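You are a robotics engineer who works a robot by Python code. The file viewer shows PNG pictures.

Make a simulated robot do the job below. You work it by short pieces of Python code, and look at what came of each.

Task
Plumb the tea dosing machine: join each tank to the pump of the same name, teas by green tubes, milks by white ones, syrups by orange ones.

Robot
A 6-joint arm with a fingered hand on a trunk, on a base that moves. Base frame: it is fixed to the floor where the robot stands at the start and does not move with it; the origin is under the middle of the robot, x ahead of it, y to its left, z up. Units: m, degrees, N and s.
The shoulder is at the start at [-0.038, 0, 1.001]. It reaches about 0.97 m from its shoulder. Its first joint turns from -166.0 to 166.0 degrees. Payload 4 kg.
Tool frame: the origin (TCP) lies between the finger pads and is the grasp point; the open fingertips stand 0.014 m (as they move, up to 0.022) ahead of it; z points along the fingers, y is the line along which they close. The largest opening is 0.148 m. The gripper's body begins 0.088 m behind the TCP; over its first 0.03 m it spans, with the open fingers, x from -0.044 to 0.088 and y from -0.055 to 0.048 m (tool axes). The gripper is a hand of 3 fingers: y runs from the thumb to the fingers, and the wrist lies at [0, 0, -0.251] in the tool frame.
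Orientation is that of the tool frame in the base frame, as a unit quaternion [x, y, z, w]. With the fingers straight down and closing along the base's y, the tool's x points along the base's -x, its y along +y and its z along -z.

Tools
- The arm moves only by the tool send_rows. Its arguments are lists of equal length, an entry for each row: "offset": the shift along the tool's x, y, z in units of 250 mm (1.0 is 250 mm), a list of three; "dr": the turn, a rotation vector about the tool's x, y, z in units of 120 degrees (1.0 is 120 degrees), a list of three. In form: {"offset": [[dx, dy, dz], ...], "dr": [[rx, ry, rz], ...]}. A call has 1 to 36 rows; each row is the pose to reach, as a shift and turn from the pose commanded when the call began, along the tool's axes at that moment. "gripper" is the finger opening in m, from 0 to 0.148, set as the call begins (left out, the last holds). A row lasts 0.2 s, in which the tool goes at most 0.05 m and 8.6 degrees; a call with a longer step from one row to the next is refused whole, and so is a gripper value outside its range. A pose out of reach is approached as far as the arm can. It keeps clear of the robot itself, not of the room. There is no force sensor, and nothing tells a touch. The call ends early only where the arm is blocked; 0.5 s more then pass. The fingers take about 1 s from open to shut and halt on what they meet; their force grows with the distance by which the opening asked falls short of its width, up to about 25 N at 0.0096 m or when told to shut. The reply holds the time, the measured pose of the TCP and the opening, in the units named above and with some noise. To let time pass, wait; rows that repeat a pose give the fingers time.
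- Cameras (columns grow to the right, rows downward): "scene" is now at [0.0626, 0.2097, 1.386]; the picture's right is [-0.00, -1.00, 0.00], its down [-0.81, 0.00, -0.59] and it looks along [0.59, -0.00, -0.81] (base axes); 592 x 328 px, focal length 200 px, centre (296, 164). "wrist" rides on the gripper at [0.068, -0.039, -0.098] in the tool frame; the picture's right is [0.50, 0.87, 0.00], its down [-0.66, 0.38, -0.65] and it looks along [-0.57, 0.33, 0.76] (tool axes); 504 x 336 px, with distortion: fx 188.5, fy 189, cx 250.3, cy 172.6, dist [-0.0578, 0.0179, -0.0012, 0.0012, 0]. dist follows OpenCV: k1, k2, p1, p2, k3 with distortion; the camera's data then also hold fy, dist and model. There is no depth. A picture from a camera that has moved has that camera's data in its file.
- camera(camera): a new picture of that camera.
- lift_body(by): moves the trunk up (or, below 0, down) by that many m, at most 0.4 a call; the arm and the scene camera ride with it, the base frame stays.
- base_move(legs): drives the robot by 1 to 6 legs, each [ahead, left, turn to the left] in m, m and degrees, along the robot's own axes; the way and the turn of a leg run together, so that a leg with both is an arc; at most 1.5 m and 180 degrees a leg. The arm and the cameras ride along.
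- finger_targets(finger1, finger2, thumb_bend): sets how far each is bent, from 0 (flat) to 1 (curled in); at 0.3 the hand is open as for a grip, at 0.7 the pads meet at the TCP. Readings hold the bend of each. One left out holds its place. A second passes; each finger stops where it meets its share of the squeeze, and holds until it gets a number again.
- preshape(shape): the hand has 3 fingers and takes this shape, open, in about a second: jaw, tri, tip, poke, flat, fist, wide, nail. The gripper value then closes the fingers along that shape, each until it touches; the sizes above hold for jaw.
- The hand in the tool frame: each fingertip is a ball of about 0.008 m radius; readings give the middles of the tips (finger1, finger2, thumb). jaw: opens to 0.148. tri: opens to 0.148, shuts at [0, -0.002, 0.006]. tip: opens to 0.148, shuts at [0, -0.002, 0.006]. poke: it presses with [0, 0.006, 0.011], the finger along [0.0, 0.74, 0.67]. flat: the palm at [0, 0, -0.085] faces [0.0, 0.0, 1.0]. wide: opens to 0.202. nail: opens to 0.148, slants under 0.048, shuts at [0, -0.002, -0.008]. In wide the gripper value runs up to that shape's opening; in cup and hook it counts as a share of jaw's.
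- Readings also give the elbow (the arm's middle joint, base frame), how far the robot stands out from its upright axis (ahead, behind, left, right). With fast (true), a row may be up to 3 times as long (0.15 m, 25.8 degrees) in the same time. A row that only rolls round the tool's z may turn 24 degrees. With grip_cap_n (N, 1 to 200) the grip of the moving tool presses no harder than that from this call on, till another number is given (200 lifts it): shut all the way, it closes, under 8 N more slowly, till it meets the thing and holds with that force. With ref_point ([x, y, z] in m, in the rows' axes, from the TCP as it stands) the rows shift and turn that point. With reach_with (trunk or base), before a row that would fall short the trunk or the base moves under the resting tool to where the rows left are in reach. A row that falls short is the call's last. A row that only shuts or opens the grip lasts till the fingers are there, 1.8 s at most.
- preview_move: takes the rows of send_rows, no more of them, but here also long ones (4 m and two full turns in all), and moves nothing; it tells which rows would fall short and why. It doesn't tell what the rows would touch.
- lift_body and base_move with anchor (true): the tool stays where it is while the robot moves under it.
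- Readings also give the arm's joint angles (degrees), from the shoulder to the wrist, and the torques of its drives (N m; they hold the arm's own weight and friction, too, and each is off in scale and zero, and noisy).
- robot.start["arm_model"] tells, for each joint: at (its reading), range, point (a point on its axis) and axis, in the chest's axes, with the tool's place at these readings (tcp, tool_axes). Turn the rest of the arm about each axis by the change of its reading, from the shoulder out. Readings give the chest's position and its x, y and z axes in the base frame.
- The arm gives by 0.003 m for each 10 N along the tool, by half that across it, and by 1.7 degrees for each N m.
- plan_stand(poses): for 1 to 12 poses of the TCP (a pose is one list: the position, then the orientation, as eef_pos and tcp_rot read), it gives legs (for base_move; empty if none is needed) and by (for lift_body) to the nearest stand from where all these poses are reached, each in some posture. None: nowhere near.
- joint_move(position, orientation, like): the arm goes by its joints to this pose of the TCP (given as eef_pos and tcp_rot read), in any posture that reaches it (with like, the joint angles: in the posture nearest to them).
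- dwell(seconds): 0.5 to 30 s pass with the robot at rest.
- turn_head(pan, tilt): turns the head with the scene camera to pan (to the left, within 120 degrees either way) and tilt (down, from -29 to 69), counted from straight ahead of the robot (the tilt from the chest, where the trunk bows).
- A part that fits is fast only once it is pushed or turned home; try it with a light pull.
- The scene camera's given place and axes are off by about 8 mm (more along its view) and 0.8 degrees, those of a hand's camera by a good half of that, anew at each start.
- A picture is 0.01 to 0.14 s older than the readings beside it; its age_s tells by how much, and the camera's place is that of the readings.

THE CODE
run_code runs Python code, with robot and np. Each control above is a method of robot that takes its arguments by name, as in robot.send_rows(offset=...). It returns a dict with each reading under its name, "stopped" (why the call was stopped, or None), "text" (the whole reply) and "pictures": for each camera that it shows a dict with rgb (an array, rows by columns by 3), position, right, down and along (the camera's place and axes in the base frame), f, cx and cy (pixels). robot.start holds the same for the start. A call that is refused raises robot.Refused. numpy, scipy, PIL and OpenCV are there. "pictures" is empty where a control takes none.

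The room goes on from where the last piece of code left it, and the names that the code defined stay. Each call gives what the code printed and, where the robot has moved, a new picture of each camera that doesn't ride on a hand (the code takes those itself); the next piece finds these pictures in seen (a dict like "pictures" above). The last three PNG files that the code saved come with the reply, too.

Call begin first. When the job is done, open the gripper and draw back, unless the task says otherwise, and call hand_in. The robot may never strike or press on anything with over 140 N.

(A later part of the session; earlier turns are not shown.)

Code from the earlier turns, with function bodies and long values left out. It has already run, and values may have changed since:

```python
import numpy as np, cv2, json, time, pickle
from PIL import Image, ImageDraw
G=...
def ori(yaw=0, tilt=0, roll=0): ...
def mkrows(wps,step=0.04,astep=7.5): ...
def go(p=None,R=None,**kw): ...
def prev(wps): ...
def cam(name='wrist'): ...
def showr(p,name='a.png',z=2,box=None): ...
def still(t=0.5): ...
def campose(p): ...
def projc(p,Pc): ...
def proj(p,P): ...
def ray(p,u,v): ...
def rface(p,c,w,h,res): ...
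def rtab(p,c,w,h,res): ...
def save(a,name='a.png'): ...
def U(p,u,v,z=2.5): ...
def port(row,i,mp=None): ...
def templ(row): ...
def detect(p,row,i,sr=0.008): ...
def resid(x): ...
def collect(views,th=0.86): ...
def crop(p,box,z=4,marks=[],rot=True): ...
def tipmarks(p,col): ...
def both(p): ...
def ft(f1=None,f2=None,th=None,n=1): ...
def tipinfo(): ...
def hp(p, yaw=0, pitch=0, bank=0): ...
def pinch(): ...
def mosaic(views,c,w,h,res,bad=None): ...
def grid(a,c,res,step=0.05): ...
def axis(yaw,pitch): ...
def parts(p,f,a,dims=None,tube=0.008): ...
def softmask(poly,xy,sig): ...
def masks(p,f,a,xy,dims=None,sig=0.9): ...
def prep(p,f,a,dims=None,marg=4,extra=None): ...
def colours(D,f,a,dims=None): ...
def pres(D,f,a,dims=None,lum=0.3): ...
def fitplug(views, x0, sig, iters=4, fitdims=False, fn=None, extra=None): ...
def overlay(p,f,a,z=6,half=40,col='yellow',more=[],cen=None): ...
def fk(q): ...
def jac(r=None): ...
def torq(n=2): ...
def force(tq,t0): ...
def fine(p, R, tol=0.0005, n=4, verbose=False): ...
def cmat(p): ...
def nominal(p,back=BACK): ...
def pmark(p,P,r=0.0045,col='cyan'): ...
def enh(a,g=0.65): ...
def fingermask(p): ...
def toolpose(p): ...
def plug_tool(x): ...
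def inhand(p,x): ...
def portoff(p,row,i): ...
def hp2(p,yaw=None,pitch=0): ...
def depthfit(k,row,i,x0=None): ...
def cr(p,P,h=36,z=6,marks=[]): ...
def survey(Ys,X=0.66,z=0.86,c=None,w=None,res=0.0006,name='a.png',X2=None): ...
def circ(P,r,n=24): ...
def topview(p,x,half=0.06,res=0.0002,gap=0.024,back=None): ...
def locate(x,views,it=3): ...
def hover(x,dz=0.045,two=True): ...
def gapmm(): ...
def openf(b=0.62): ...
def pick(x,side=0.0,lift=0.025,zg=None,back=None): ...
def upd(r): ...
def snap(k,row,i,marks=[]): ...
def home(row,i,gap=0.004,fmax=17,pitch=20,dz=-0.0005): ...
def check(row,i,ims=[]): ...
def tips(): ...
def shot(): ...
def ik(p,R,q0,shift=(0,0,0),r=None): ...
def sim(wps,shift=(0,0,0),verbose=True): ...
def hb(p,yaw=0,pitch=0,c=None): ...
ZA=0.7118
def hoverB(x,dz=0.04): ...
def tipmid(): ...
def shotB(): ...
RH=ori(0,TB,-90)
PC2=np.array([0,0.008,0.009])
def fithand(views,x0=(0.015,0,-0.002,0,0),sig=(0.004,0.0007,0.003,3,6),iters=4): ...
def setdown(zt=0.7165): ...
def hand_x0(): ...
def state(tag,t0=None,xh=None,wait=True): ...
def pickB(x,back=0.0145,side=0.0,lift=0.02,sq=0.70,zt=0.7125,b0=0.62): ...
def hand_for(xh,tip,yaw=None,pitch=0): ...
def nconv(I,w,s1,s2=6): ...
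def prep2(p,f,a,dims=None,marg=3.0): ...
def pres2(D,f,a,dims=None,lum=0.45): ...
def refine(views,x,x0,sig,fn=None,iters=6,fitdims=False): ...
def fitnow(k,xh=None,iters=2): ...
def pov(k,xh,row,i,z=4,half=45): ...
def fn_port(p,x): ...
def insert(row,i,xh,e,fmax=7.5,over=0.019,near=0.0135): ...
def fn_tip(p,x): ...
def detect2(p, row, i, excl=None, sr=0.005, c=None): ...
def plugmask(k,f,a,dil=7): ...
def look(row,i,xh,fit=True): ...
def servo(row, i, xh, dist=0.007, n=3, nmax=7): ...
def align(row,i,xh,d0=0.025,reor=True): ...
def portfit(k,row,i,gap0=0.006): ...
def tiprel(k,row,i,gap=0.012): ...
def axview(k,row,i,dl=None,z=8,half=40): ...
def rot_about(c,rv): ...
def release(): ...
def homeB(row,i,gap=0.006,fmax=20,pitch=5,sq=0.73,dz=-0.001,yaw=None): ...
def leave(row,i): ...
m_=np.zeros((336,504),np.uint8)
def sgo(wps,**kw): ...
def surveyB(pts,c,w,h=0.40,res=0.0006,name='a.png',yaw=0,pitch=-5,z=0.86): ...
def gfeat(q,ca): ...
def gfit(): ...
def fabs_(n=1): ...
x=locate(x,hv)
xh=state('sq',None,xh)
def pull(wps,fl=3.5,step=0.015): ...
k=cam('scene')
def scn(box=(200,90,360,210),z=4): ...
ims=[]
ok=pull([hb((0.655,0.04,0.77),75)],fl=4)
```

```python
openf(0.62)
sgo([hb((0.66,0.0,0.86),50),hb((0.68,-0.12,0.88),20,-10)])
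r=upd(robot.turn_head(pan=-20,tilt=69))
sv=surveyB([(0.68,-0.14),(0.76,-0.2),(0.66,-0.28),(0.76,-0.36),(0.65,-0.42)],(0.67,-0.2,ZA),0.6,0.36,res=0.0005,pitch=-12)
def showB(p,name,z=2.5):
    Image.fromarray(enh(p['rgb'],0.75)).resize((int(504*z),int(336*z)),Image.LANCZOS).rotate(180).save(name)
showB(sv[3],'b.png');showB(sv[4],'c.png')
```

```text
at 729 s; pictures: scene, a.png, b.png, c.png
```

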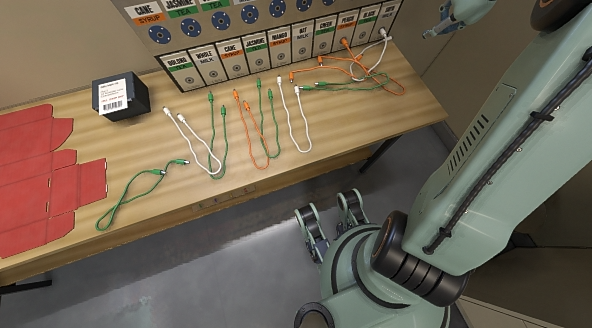

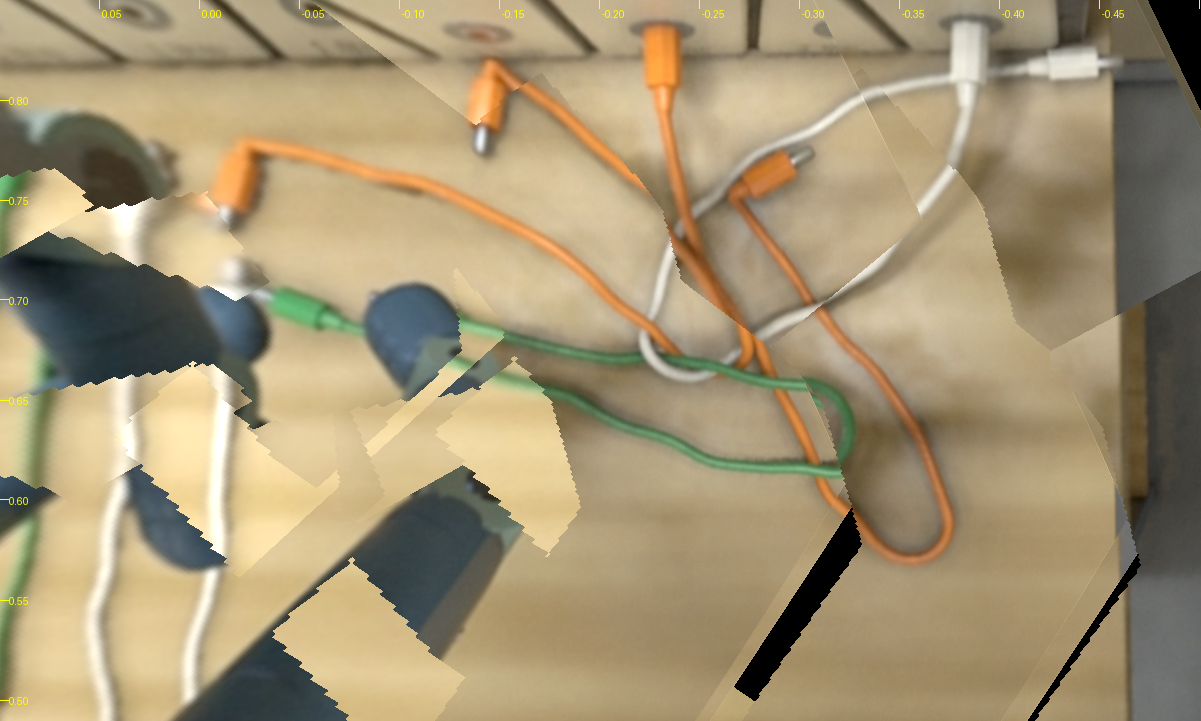

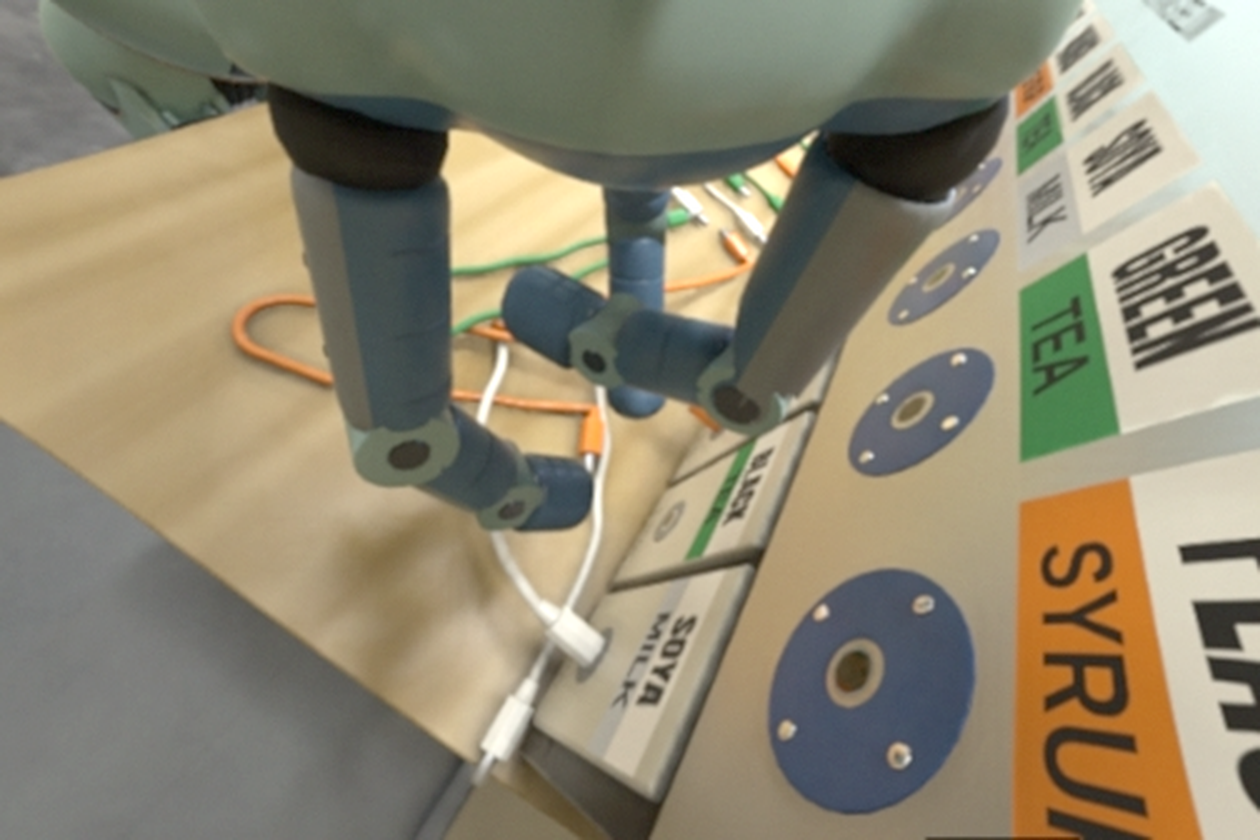

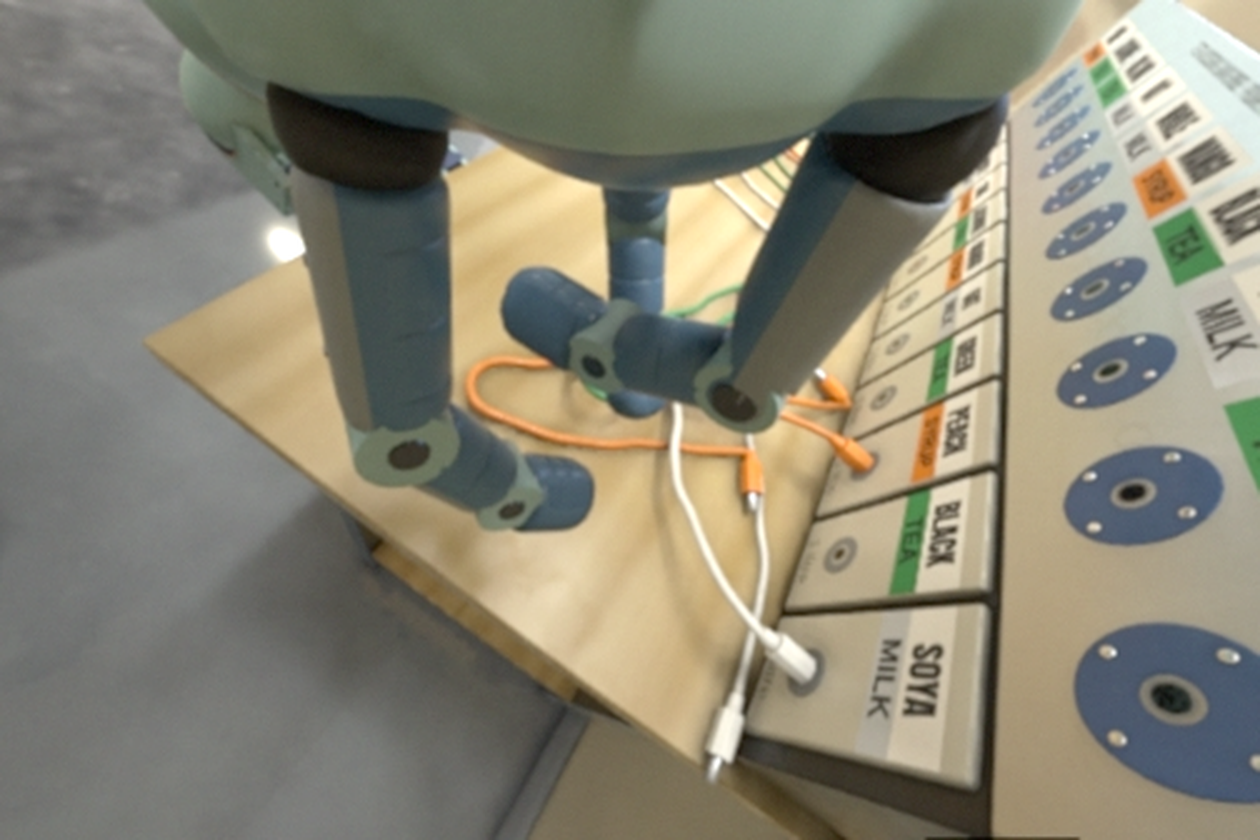

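```python
def lookat(T,R,dist=0.17,uv=(250,62)):
    # hand pose that shows the point T at raw pixel uv, dist from the camera
    k=G.shots[-1] if G.shots[-1]['name']=='wrist' else G.sv[0]
    o,d=ray(k,*uv);tp,tR=toolpose(k);o=tR.T@(o-tp);d=tR.T@d
    return np.array(T)-R@(o+d*dist),R
T=np.array([0.70,-0.255,0.715]);cv_=[]
for R_ in (ori(0,5,-90),ori(0,10,210)):
    p_,R_=lookat(T,R_,0.19);print(p_)
    sgo([(p_+[0,0,0.04],R_),(p_,R_)]);still();cv_.append(cam())
c=(0.71,-0.25,0.715)
save(np.hstack([grid(enh(rtab(v,c,0.2,0.2,0.00027),0.8),c,0.00027,0.02) for v in cv_]))
```

```text
[ 0.67067964 -0.21456558  0.79155303]
[ 0.64073111 -0.25430019  0.78458234]
at 734 s; pictures: scene, a.png
```

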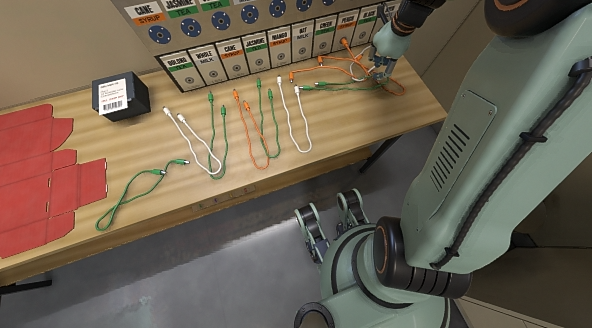

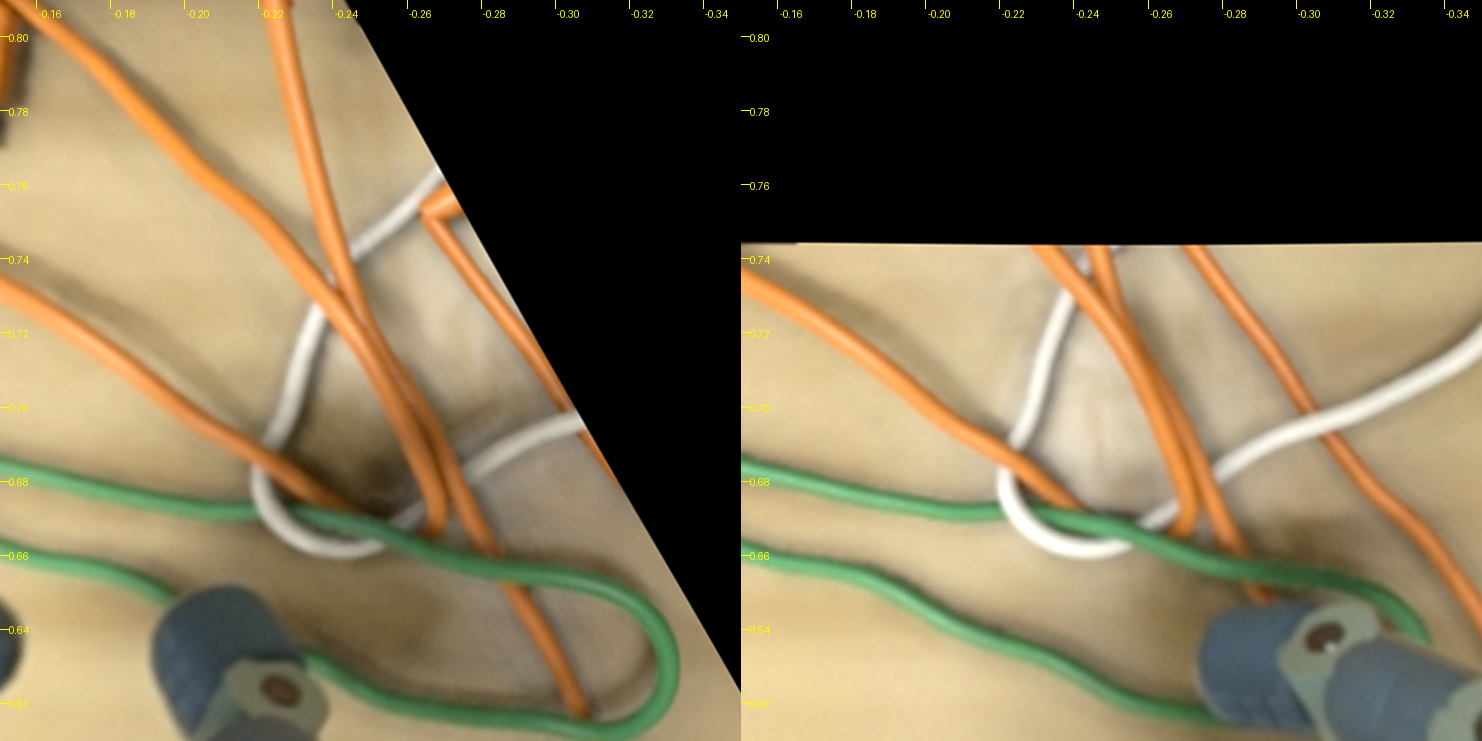

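```python
k=cam('scene')
for uv in [(420,75),(455,135),(505,190)]: print('floor',(lambda o,d:(o+d*(0-o[2])/d[2]).round(2))(*ray(k,*uv)))
sgo([((0.66,-0.2,0.86),ori(0,15,240)),hb((0.72,-0.17,0.83),5)])
vs=[]
for q,yw in [((0.765,-0.155,0.765),0),((0.775,-0.125,0.755),0)]:
    sgo([hb(q,yw)]);still();vs.append(cam())
x=np.array([0.792,-0.141,ZA,175,0])
x=fitplug(vs,x,[.006,.006,.004,15,8],4);print(x.round(4),G.fit)
save(np.hstack([enh(overlay(p,x[:3],axis(*x[3:]),5,70)) for p in vs]))
c=(0.77,-0.15,ZA);save(grid(enh(rtab(vs[0],c,0.16,0.12,0.0002)),c,0.0002,0.02),'b.png')
```

```text
floor [ 1.08 -1.22  0.  ]
floor [ 0.53 -1.15  0.  ]
floor [ 0.09 -1.21  0.  ]
[ 7.956000e-01 -1.450000e-01  7.184000e-01  1.748617e+02  2.852780e+01] {'cost': 1.0572217886123512, 'sd': array([0.24466819, 0.28335858, 0.59969325, 0.55998779, 0.63274514]), 'c': array([[223.48975608, 130.84647892,  60.82403745],
       [167.26138195,  90.73202041,  30.62165059],
       [ 55.33748015,  42.91987084,  26.77837469]])}
at 739 s; pictures: scene, a.png, b.png
```

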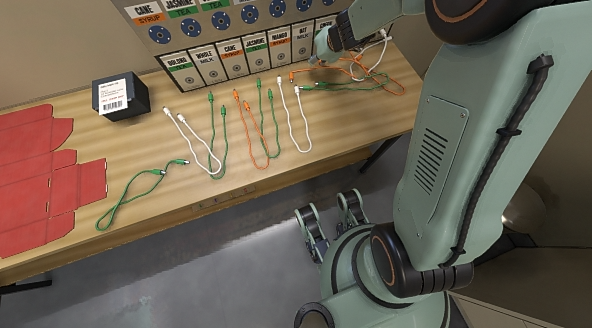

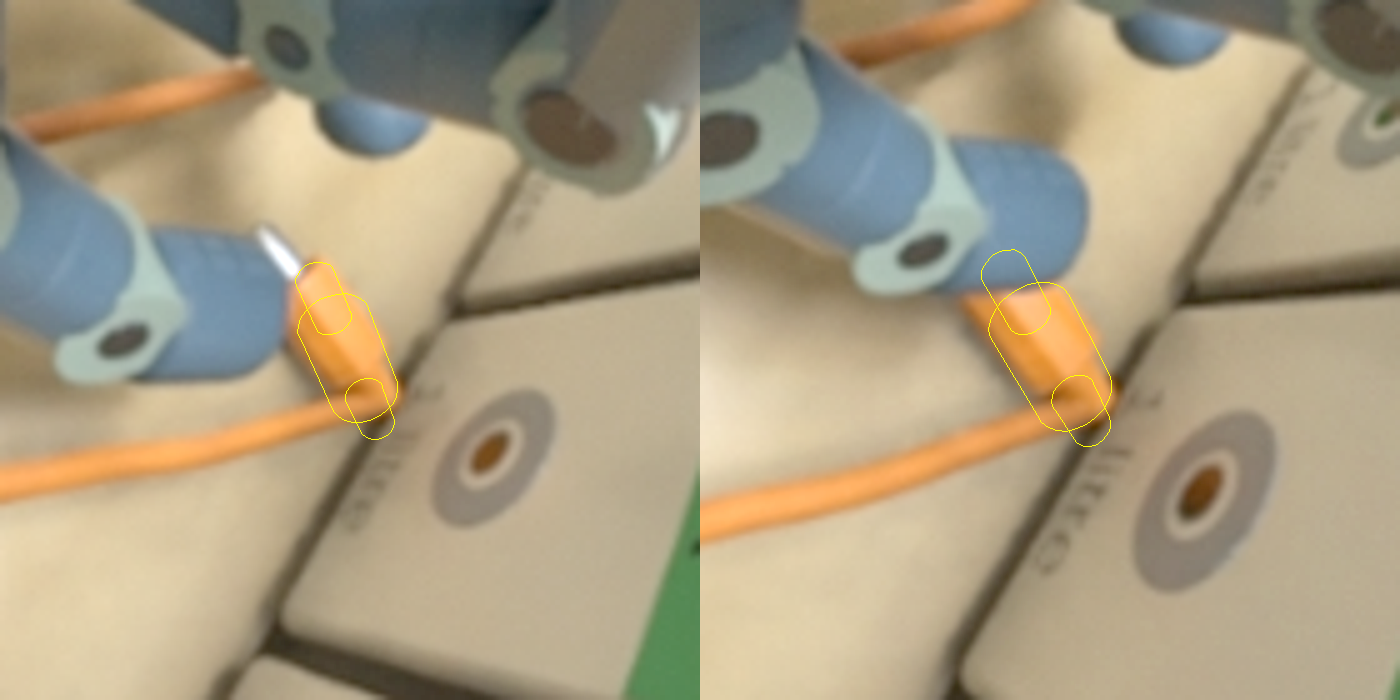

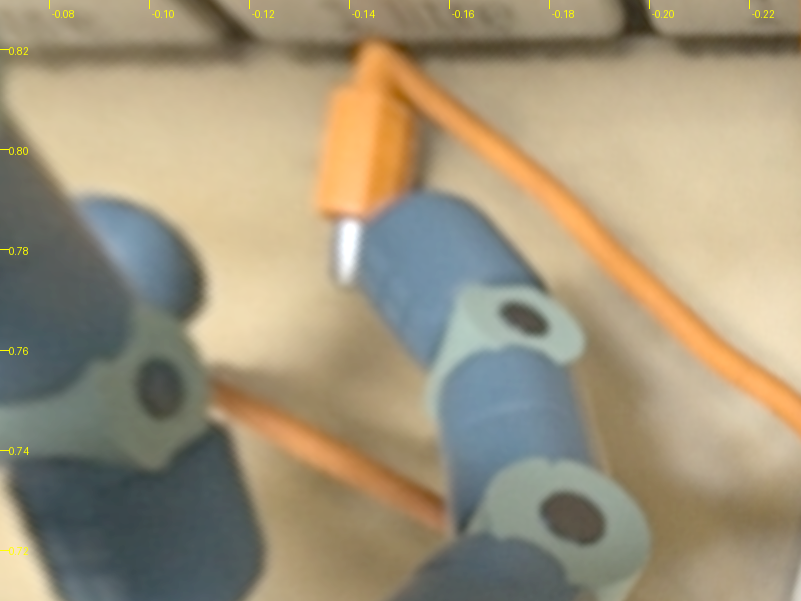

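```python
lib16=r'''
G.yaw0=0
def fitnow(k,xh=None,iters=2):
    T=np.array(k['tips']);mid=RH@((T[0]+T[1])/2-PC2)
    x0=np.array((0.014,mid[1],mid[2]-0.002,G.yaw0,0) if xh is None else (xh[0],mid[1],mid[2]-0.002,G.yaw0,0.5*xh[4]))
    G.usefm=True;sg=(0.005,0.0005,0.002,3,7)
    x=fitplug([k],x0 if xh is None else np.r_[xh[0],x0[1:3],xh[3:]],sg,iters,fn=inhand)
    return refine([k],x,x0,sg,fn=inhand,iters=4),mid
def touchdown(t0,thr=1.5,n=10,st=0.0012):
    for i in range(n):
        go(G.cp-[0,0,st]);F=force(torq(2),t0)
        if F[2]>thr: break
    return F
def pickR(x,back=0.010,**kw):
    # end-for-end: the hand stands on the pin's side
    a=axis(x[3],0);xr=np.array([*(x[:3]-a*(back+0.012)),x[3]-180 if x[3]>0 else x[3]+180,0]);G.yaw0=180
    return pickB(xr,back=0.0145,**kw)
'''
exec(lib16);open('lib16.py','w').write(lib16)
x=np.array([0.787,-0.1415,ZA,174,0]);x=refine(vs[:1],x,x,[.003,.003,.0003,5,.3]);print(x.round(4))
xh=pickR(x,back=0.011,lift=0.009,b0=0.63)
go(G.cp+[-0.02,0,0],step=0.01)
for b in (0.72,0.75):
    ft(b,b,None,2);xh=state('sq %.2f'%b,None,xh);print(tipinfo())
save(np.hstack(G.ims[-4:]))
```

```text
[ 7.858000e-01 -1.415000e-01  7.117000e-01  1.723034e+02  6.220000e-02]
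down 0.7136 [ 0.7953 -0.1423  0.7154] [ 2.2 -1.1  2.9]
shut r [15.1 15.3 27.4] z [  8.2   7.7 -39. ] gap 11.0 mid [0. 7. 8.] bend [0.65, 0.65, 1.0] [-3.  -0.4  3.5]
up plug [10.5  1.2 -0.2] [180.6  18.1] tips [0.3 0.9 1.3] rel z -1.5 gap 11.0 [-1.4 -0.7  0.3] cost 0.83
sq 0.72 plug [ 9.2 -0.3  3.2] [184.1  15.6] tips [ 1.5 -0.9  3.7] rel z -0.5 gap 8.4  cost 0.82
r [13.8 12.2 28.2] z [  7.6   6.7 -39.8] gap 8.4 mid [0.9 4.5 7.2] bend [0.66, 0.68, 1.0]
sq 0.75 plug [ 8.1 -0.2  5.6] [186.1  16.6] tips [ 2.3 -0.9  5.2] rel z 0.5 gap 7.3  cost 0.75
r [12.9 11.  28. ] z [  7.3   5.7 -37.7] gap 7.3 mid [0.9 2.9 6.5] bend [0.67, 0.69, 1.0]
at 757 s; pictures: scene, a.png
```

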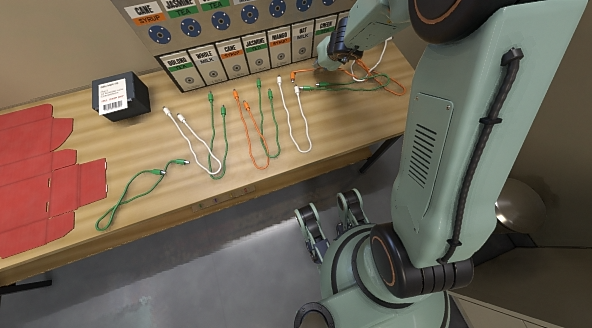

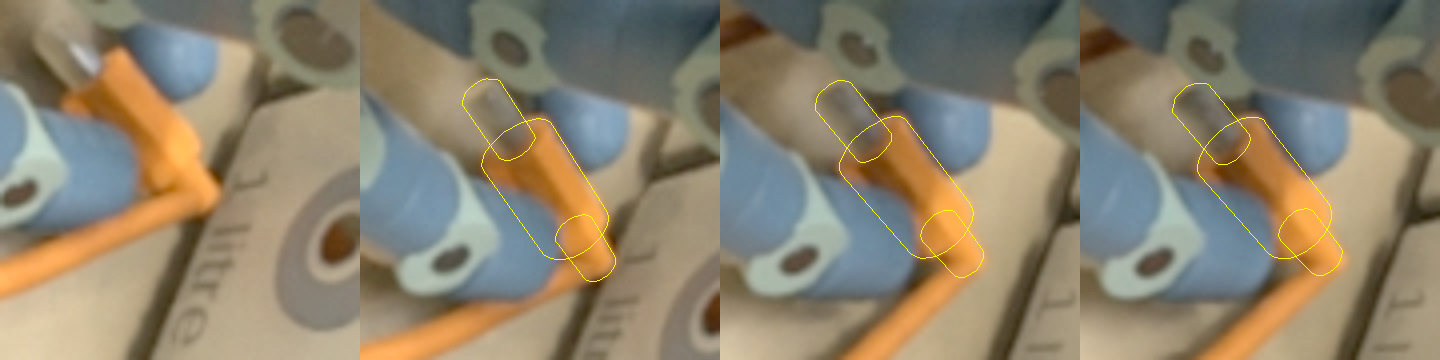

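```python
def pull(wps,fl=2.5,step=0.015,st=0.03):
    out=[]
    for p,R in mkrows(wps,st,10):
        go(p,R,step=step);F=fabs_(1);out.append('%s %s g%.0f'%(pinch().round(3),F.round(1),gapmm()))
        if np.linalg.norm(F)>fl and np.linalg.norm(fabs_(3))>fl or gapmm()<4: print('\n'.join(out[-4:]));print('halt');return False
    print('\n'.join(out[::3]+out[-1:]));return True
def scn(box=(270,10,450,160),z=4): return enh(crop(cam('scene'),box,z,rot=False),0.8)
W1=[hb((0.765,-0.15,0.79),-5),hb((0.72,-0.24,0.86),-5),hb((0.65,-0.34,0.88),-10)];W2=[hb((0.58,-0.43,0.85),-15)]
print(sim(W1+W2+[hb((0.53,-0.6,0.82),-25),hb((0.50,-0.78,0.82),-40,10)]))
ims=[]
ok=pull(W1);ims.append(scn())
if ok: ok=pull(W2)
ims.append(scn());save(np.hstack(ims));showB(cam(),'b.png',2)
```

```text
sim ok False end [ 75.  45.   0.  63.  67.  38. 106.] margin [89. 73. 99. 36. 56. 73. 41.] min|q6| 4.0 maxstep 25.0 E 0.0001
False
[ 0.772 -0.145  0.745] [-3.3  0.2  1.8] g7
[ 0.758 -0.168  0.804] [ 2.3  0.2 -0.7] g7
[ 0.729 -0.223  0.846] [-0.2  0.5  0.8] g7
[ 0.695 -0.281  0.867] [0.4 0.3 0.7] g7
[ 0.651 -0.342  0.879] [ 0.8 -0.1 -0. ] g7
[ 0.651 -0.342  0.879] [ 0.8 -0.1 -0. ] g7
[ 0.634 -0.365  0.872] [ 0.  -0.1 -0.2] g7
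[ 0.584 -0.433  0.849] [-1.1  0.6  0.6] g7
[ 0.584 -0.433  0.849] [-1.1  0.6  0.6] g7
at 772 s; pictures: scene, a.png, b.png
```

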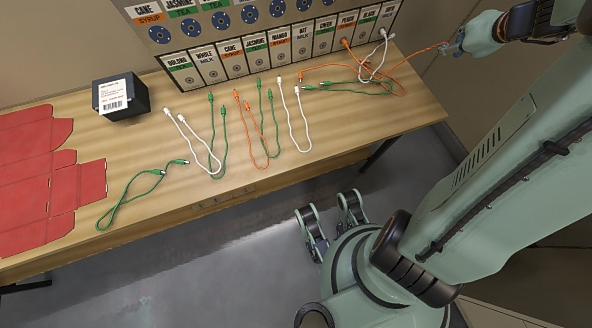

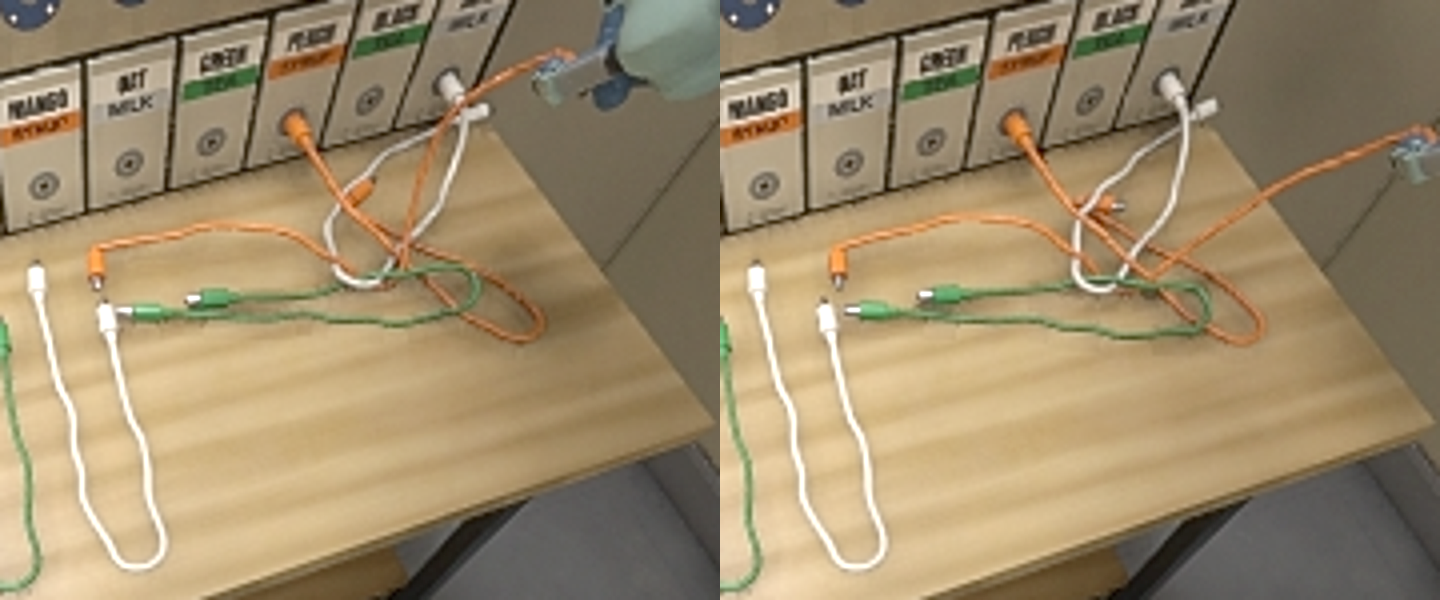

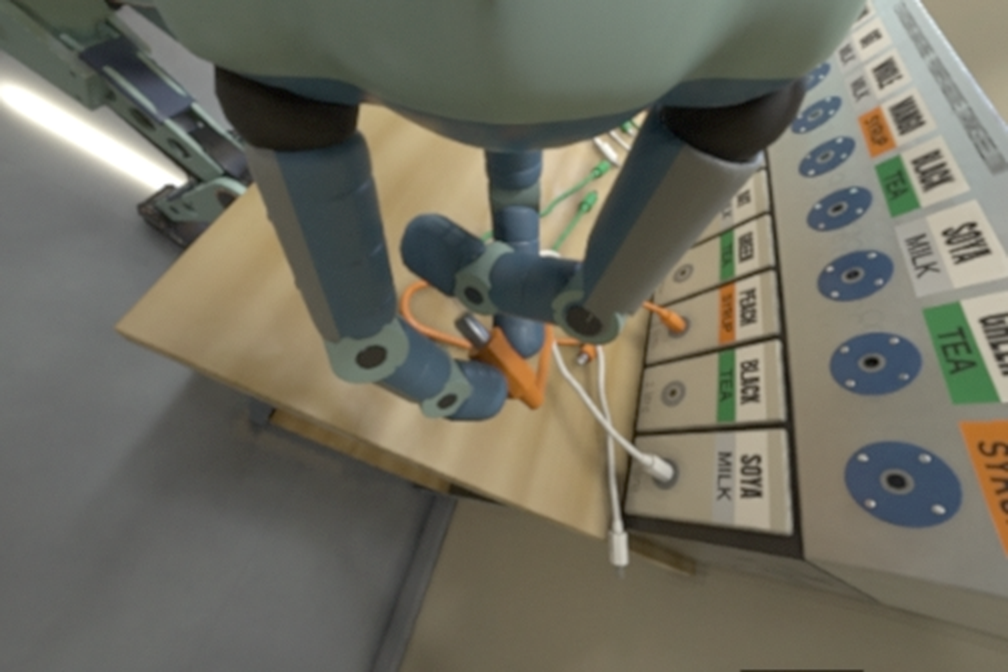

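```python
W3=[hb((0.55,-0.49,0.80),-15)];W4=[hb((0.52,-0.58,0.79),-22)]
assert sim(W3+W4)
ims=[]
ok=pull(W3,step=0.01);ims.append(scn())
if ok: ok=pull(W4,step=0.01)
ims.append(scn());save(np.hstack(ims));showB(cam(),'b.png',2)
```

```text
sim ok True end [69. 26.  0. 97. 69. 42. 87.] margin [95. 92. 99. 37. 92. 73. 77.] min|q6| 39.0 maxstep 4.0 E 0.0
[ 0.573 -0.452  0.832] [-1.1  0.6  0.8] g7
[ 0.552 -0.491  0.798] [-0.8  1.1  0.4] g7
[ 0.544 -0.514  0.796] [ 0.3  0.6 -0.5] g7
[ 0.522 -0.583  0.788] [ 0.6  0.3 -0.6] g7
[ 0.522 -0.583  0.788] [ 0.6  0.3 -0.6] g7
at 780 s; pictures: scene, a.png, b.png
```

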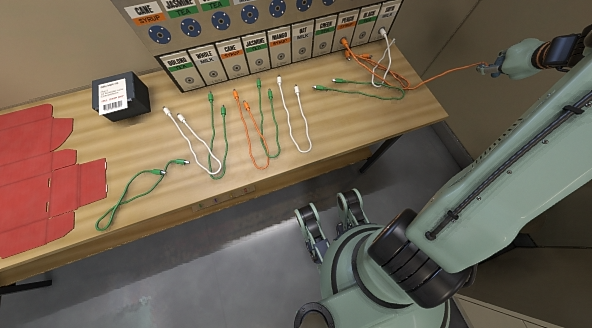

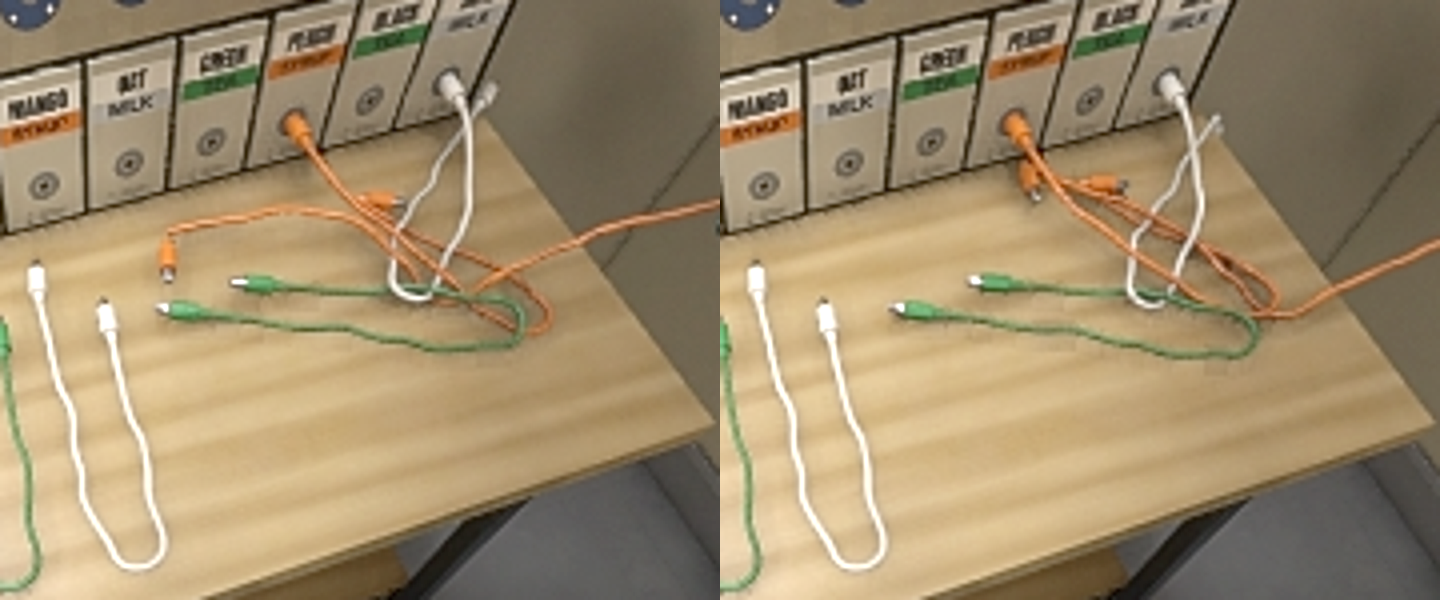

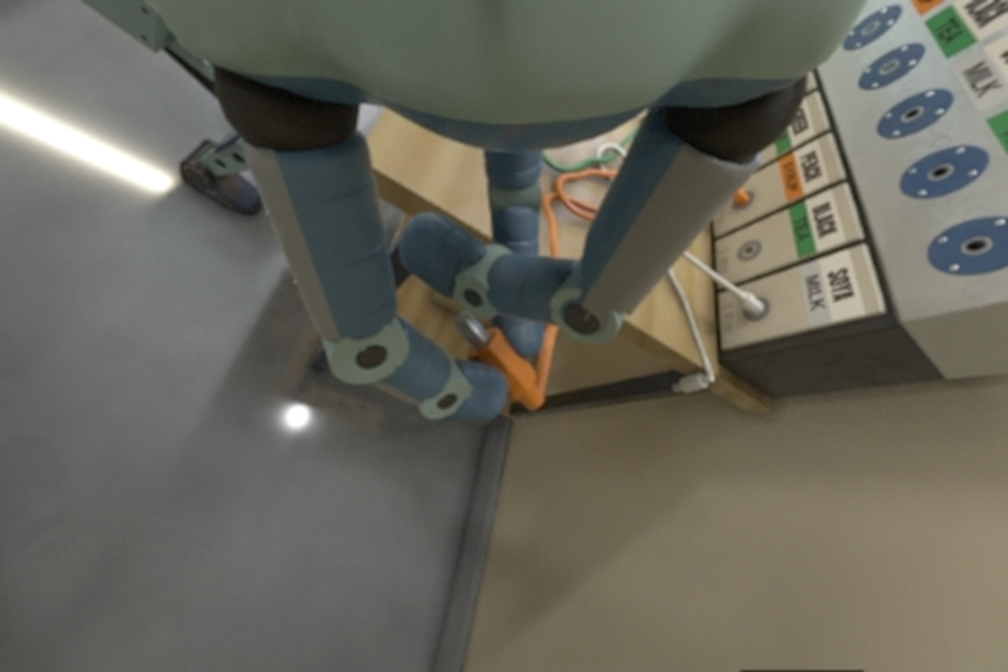

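```python
W3=[hb((0.46,-0.62,0.785),-30)];W4=[hb((0.42,-0.68,0.785),-38)]
assert sim(W3+W4);print(prev(W3+W4))
ims=[]
ok=pull(W3,step=0.01);ims.append(scn((300,20,450,140),4.8))
if ok: ok=pull(W4,step=0.01)
ims.append(scn((300,20,450,140),4.8));save(np.hstack(ims))
```

```text
sim ok True end [79. 33.  0. 89. 67. 39. 95.] margin [85. 85. 99. 50. 93. 73. 77.] min|q6| 39.0 maxstep 2.0 E 0.0
every row is in reach
fingertips at the last pose, as now bent (base frame): [[0.588, -0.56, 0.786], [0.597, -0.538, 0.787], [0.549, -0.53, 0.805]]
[ 0.501 -0.595  0.787] [ 0.7 -0.1 -0.9] g7
[ 0.463 -0.622  0.783] [ 1.7 -0.5 -1.2] g7
[ 0.449 -0.641  0.784] [ 1.2  0.2 -1.1] g7
[ 0.423 -0.682  0.783] [ 1.3  0.  -1.1] g7
at 787 s; pictures: scene, a.png
```

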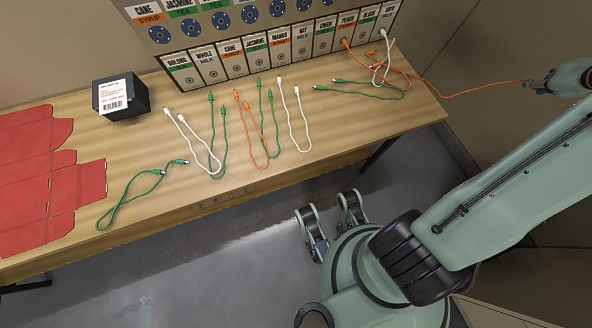

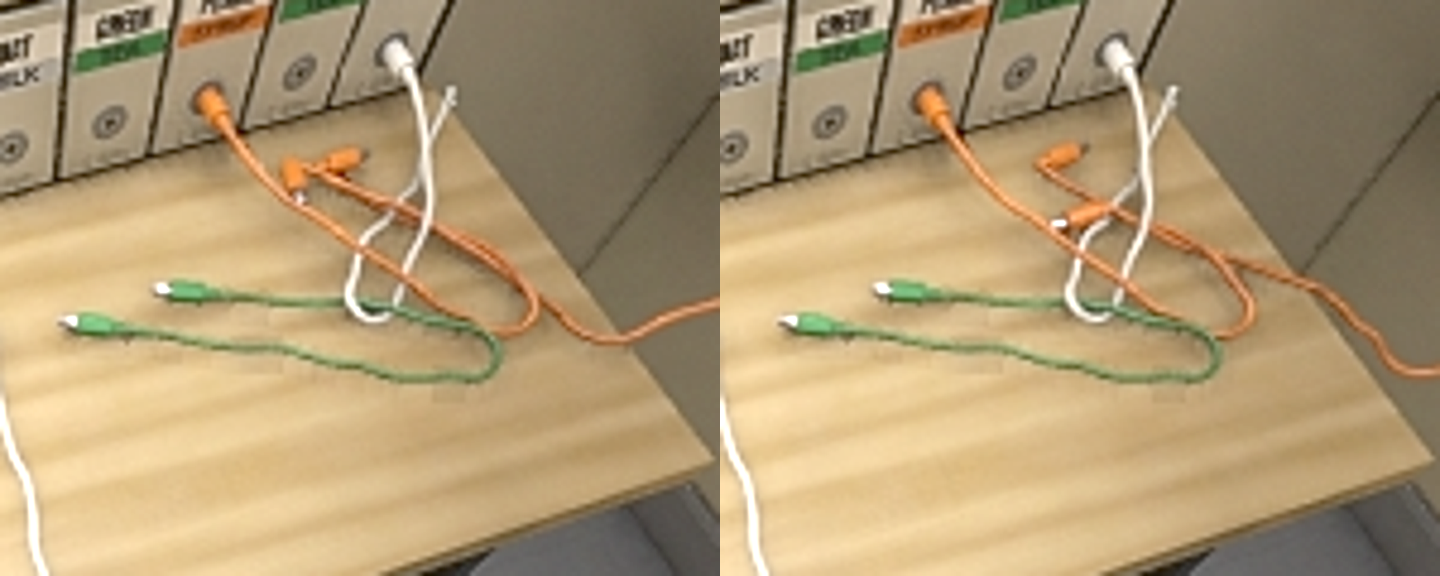

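```python
W3=[hb((0.40,-0.72,0.80),-40)];W4=[hb((0.385,-0.755,0.815),-42)]
assert sim(W3+W4);print(prev(W3+W4))
ims=[]
ok=pull(W3,step=0.01,st=0.02);ims.append(scn((320,20,450,120),5.5))
if ok: ok=pull(W4,step=0.01,st=0.02)
ims.append(scn((320,20,450,120),5.5));save(np.hstack(ims))
```

```text
sim ok True end [ 83.  41.   0.  71.  56.  45. 109.] margin [81. 77. 99. 59. 98. 70. 63.] min|q6| 40.0 maxstep 3.0 E 0.0
every row is in reach
fingertips at the last pose, as now bent (base frame): [[0.574, -0.642, 0.816], [0.584, -0.621, 0.817], [0.536, -0.609, 0.834]]
[ 0.417 -0.696  0.788] [ 1.2 -0.  -0.8] g7
[ 0.401 -0.722  0.8  ] [ 0.8  0.  -0.8] g7
[ 0.399 -0.734  0.803] [ 1.4 -0.1 -0.6] g7
[ 0.388 -0.756  0.813] [ 0.5 -0.4 -0.3] g7
at 794 s; pictures: scene, a.png
```

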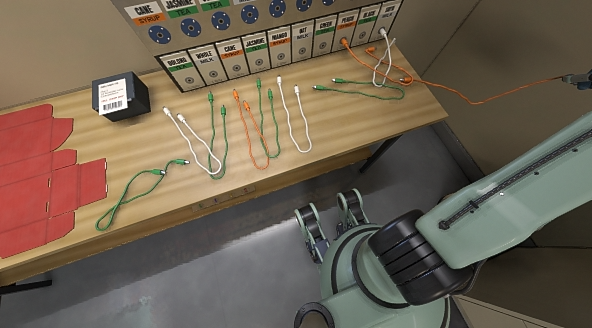

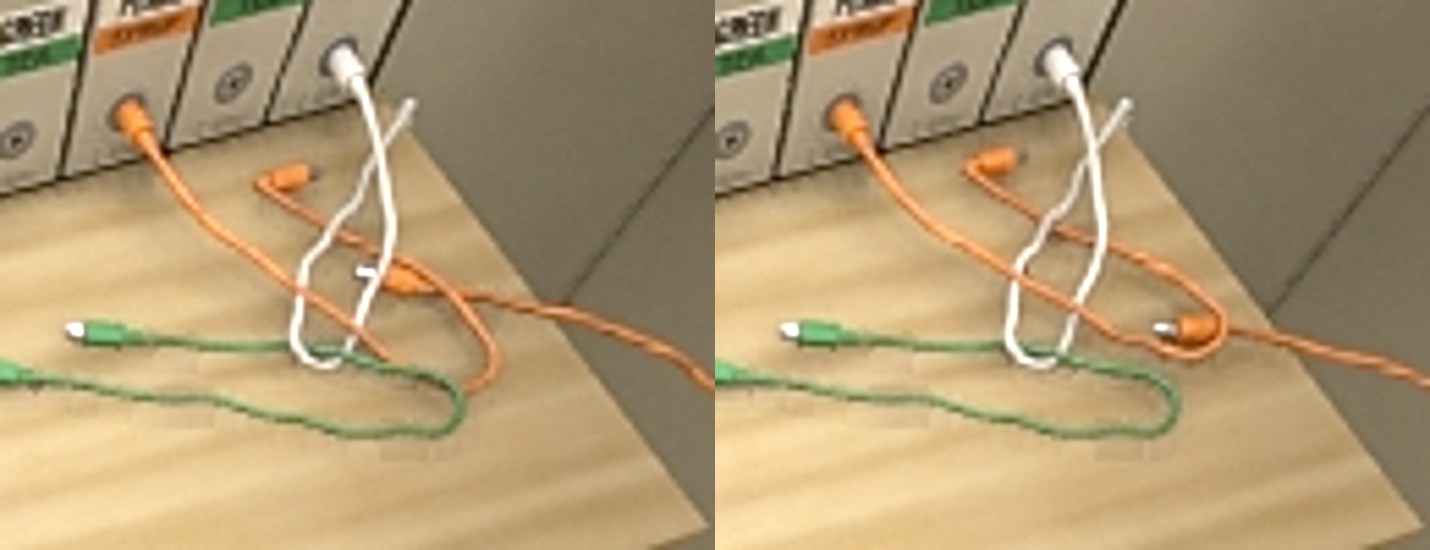

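```python
W3=[hb((0.38,-0.72,0.95),-40,10),hb((0.41,-0.62,1.09),-35,15)];W4=[hb((0.48,-0.50,1.22),-25,20)]
assert sim(W3+W4);print(prev(W3+W4))
ims=[]
ok=pull(W3,step=0.015,st=0.03);ims.append(scn((320,0,500,140),4))
if ok: ok=pull(W4,step=0.015,st=0.03)
ims.append(scn((320,0,500,140),4));save(np.hstack(ims));showB(cam(),'b.png',2)
```

```text
sim ok True end [ 89.  -0.   0.  76.  66.  72. 118.] margin [73. 77. 99. 65. 98. 43. 54.] min|q6| 46.0 maxstep 3.0 E 0.0
every row is in reach
fingertips at the last pose, as now bent (base frame): [[0.602, -0.372, 1.223], [0.606, -0.349, 1.225], [0.553, -0.351, 1.224]]
[ 0.387 -0.743  0.867] [ 1.2 -0.6 -1. ] g7
[ 0.386 -0.737  0.894] [ 1.4 -0.7 -1. ] g7
[ 0.386 -0.731  0.921] [ 1.2 -0.5 -0.7] g7
[ 0.384 -0.725  0.949] [ 2.  -1.5 -1.6] g7
halt
at 799 s; pictures: scene, a.png, b.png
```

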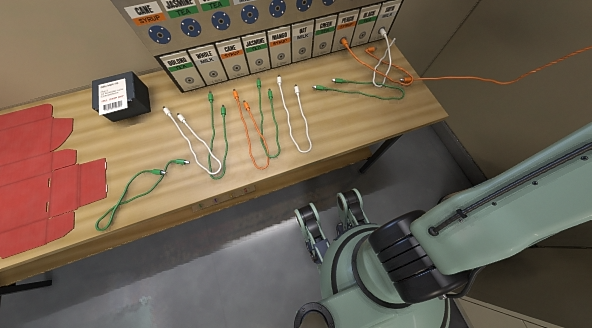

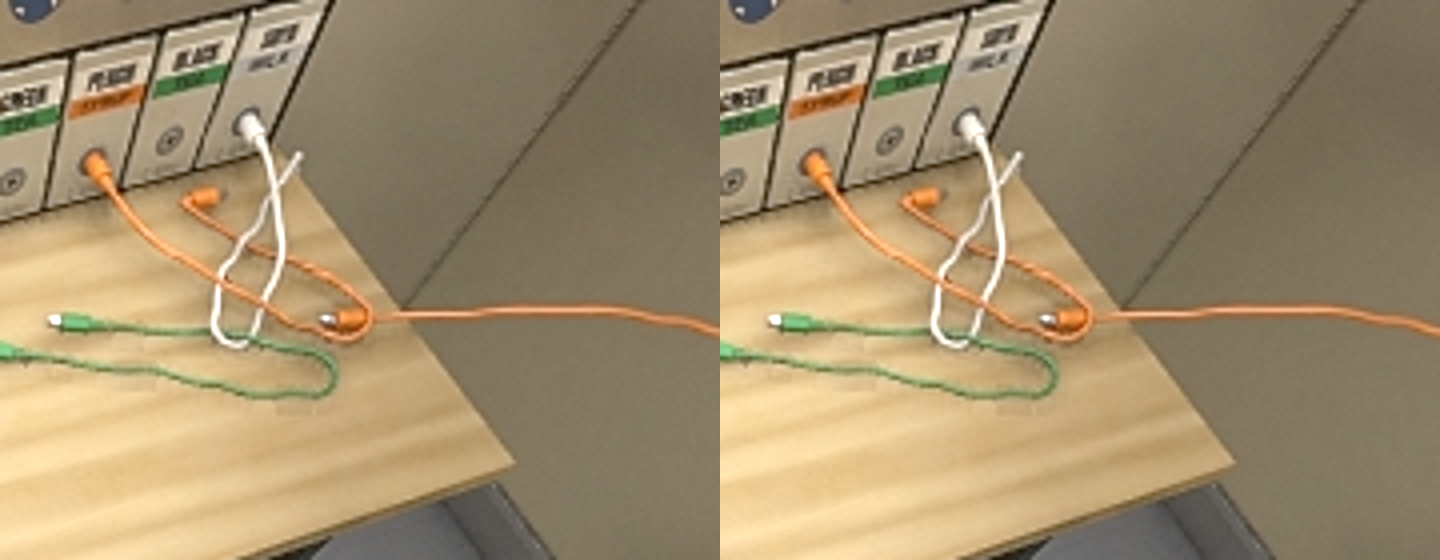

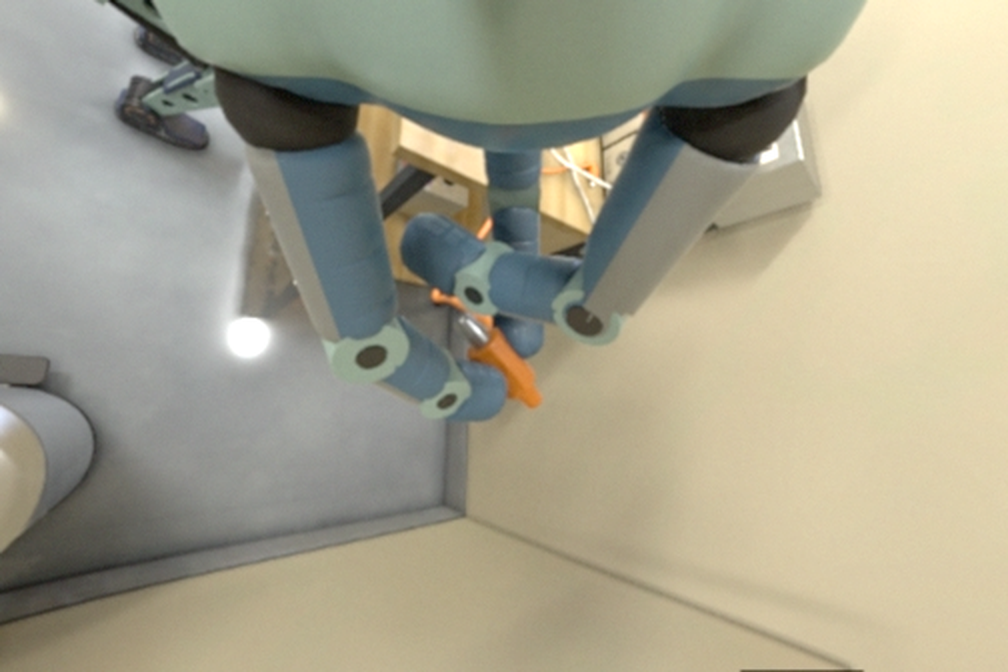

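```python
gfit()
W3=[hb((0.39,-0.68,1.05),-37,13)];W4=[hb((0.42,-0.60,1.15),-33,17)]
ims=[]
ok=pull(W3,fl=5,step=0.015,st=0.03);ims.append(scn((320,0,500,140),4));gfit()
if ok: ok=pull(W4,fl=5,step=0.015,st=0.03)
ims.append(scn((320,0,500,140),4));save(np.hstack(ims))
```

```text
grav 580 [0.19 0.26 0.13 0.25 0.05 0.06 0.03]
[ 0.387 -0.713  0.974] [-0.1  0.1 -0.4] g7
[ 0.394 -0.685  1.048] [-0.2 -0.1 -0.5] g7
[ 0.394 -0.685  1.048] [-0.2 -0.1 -0.5] g7
grav 584 [0.2  0.26 0.13 0.26 0.05 0.06 0.03]
[ 0.4   -0.668  1.069] [ 0.2 -0.1  0.2] g7
[ 0.419 -0.621  1.127] [-0.  -0.5 -0.1] g7
[ 0.426 -0.604  1.15 ] [ 0.2 -0.8 -0.1] g7
at 807 s; pictures: scene, a.png
```

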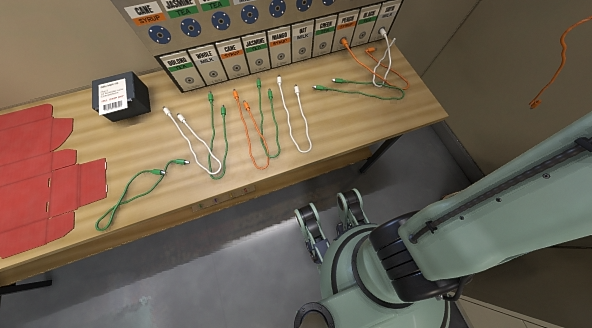

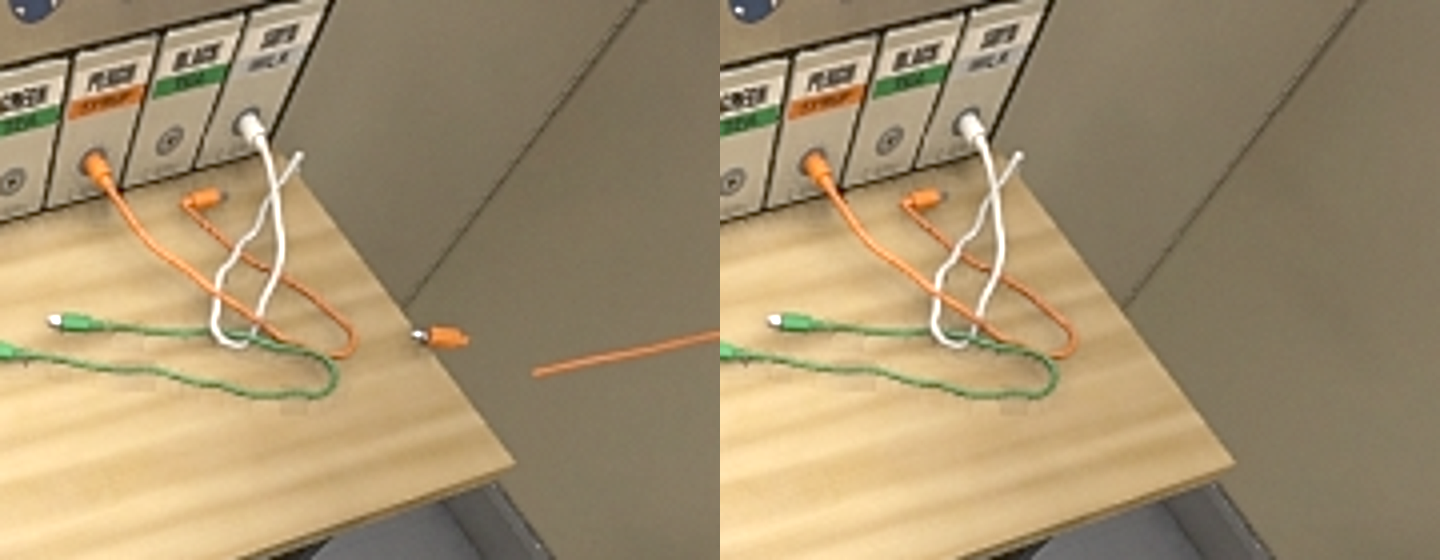

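```python
W3=[hb((0.47,-0.54,1.27),-25,25)]
assert sim(W3);print(prev(W3))
pull(W3,fl=6,step=0.012);still(4);gfit()
r=upd(robot.turn_head(pan=-50,tilt=45));k=cam('scene');G.ims=[];shotB()
def near_xy(k,uv,xy):
    o,d=ray(k,*uv);t=((np.array(xy)-o[:2])@d[:2])/(d[:2]@d[:2]);return o+t*d
print(pinch(),[proj(k,[*pinch()[:2],z]).round(0) for z in (0.7,0.75,0.8,0.9)])
showr(dict(rgb=k['rgb'][::-1,::-1]),'a.png',2)
```

```text
sim ok True end [ 93.   8.   0.  62.  71.  76. 121.] margin [71. 91. 99. 60. 93. 39. 51.] min|q6| 67.0 maxstep 2.0 E 0.0
every row is in reach
fingertips at the last pose, as now bent (base frame): [[0.603, -0.414, 1.273], [0.607, -0.39, 1.275], [0.555, -0.393, 1.27]]
[ 0.435 -0.593  1.172] [ 0.4 -0.9 -0.6] g7
[ 0.465 -0.558  1.244] [ 0.5 -0.8 -0.7] g7
[ 0.474 -0.544  1.268] [-0.3 -0.2 -0.1] g7
grav 595 [0.19 0.25 0.12 0.26 0.05 0.06 0.03]
[ 0.47370566 -0.54432632  1.26826381] [array([352., 154.]), array([355., 145.]), array([358., 135.]), array([364., 112.])]
at 822 s; pictures: scene, a.png
```

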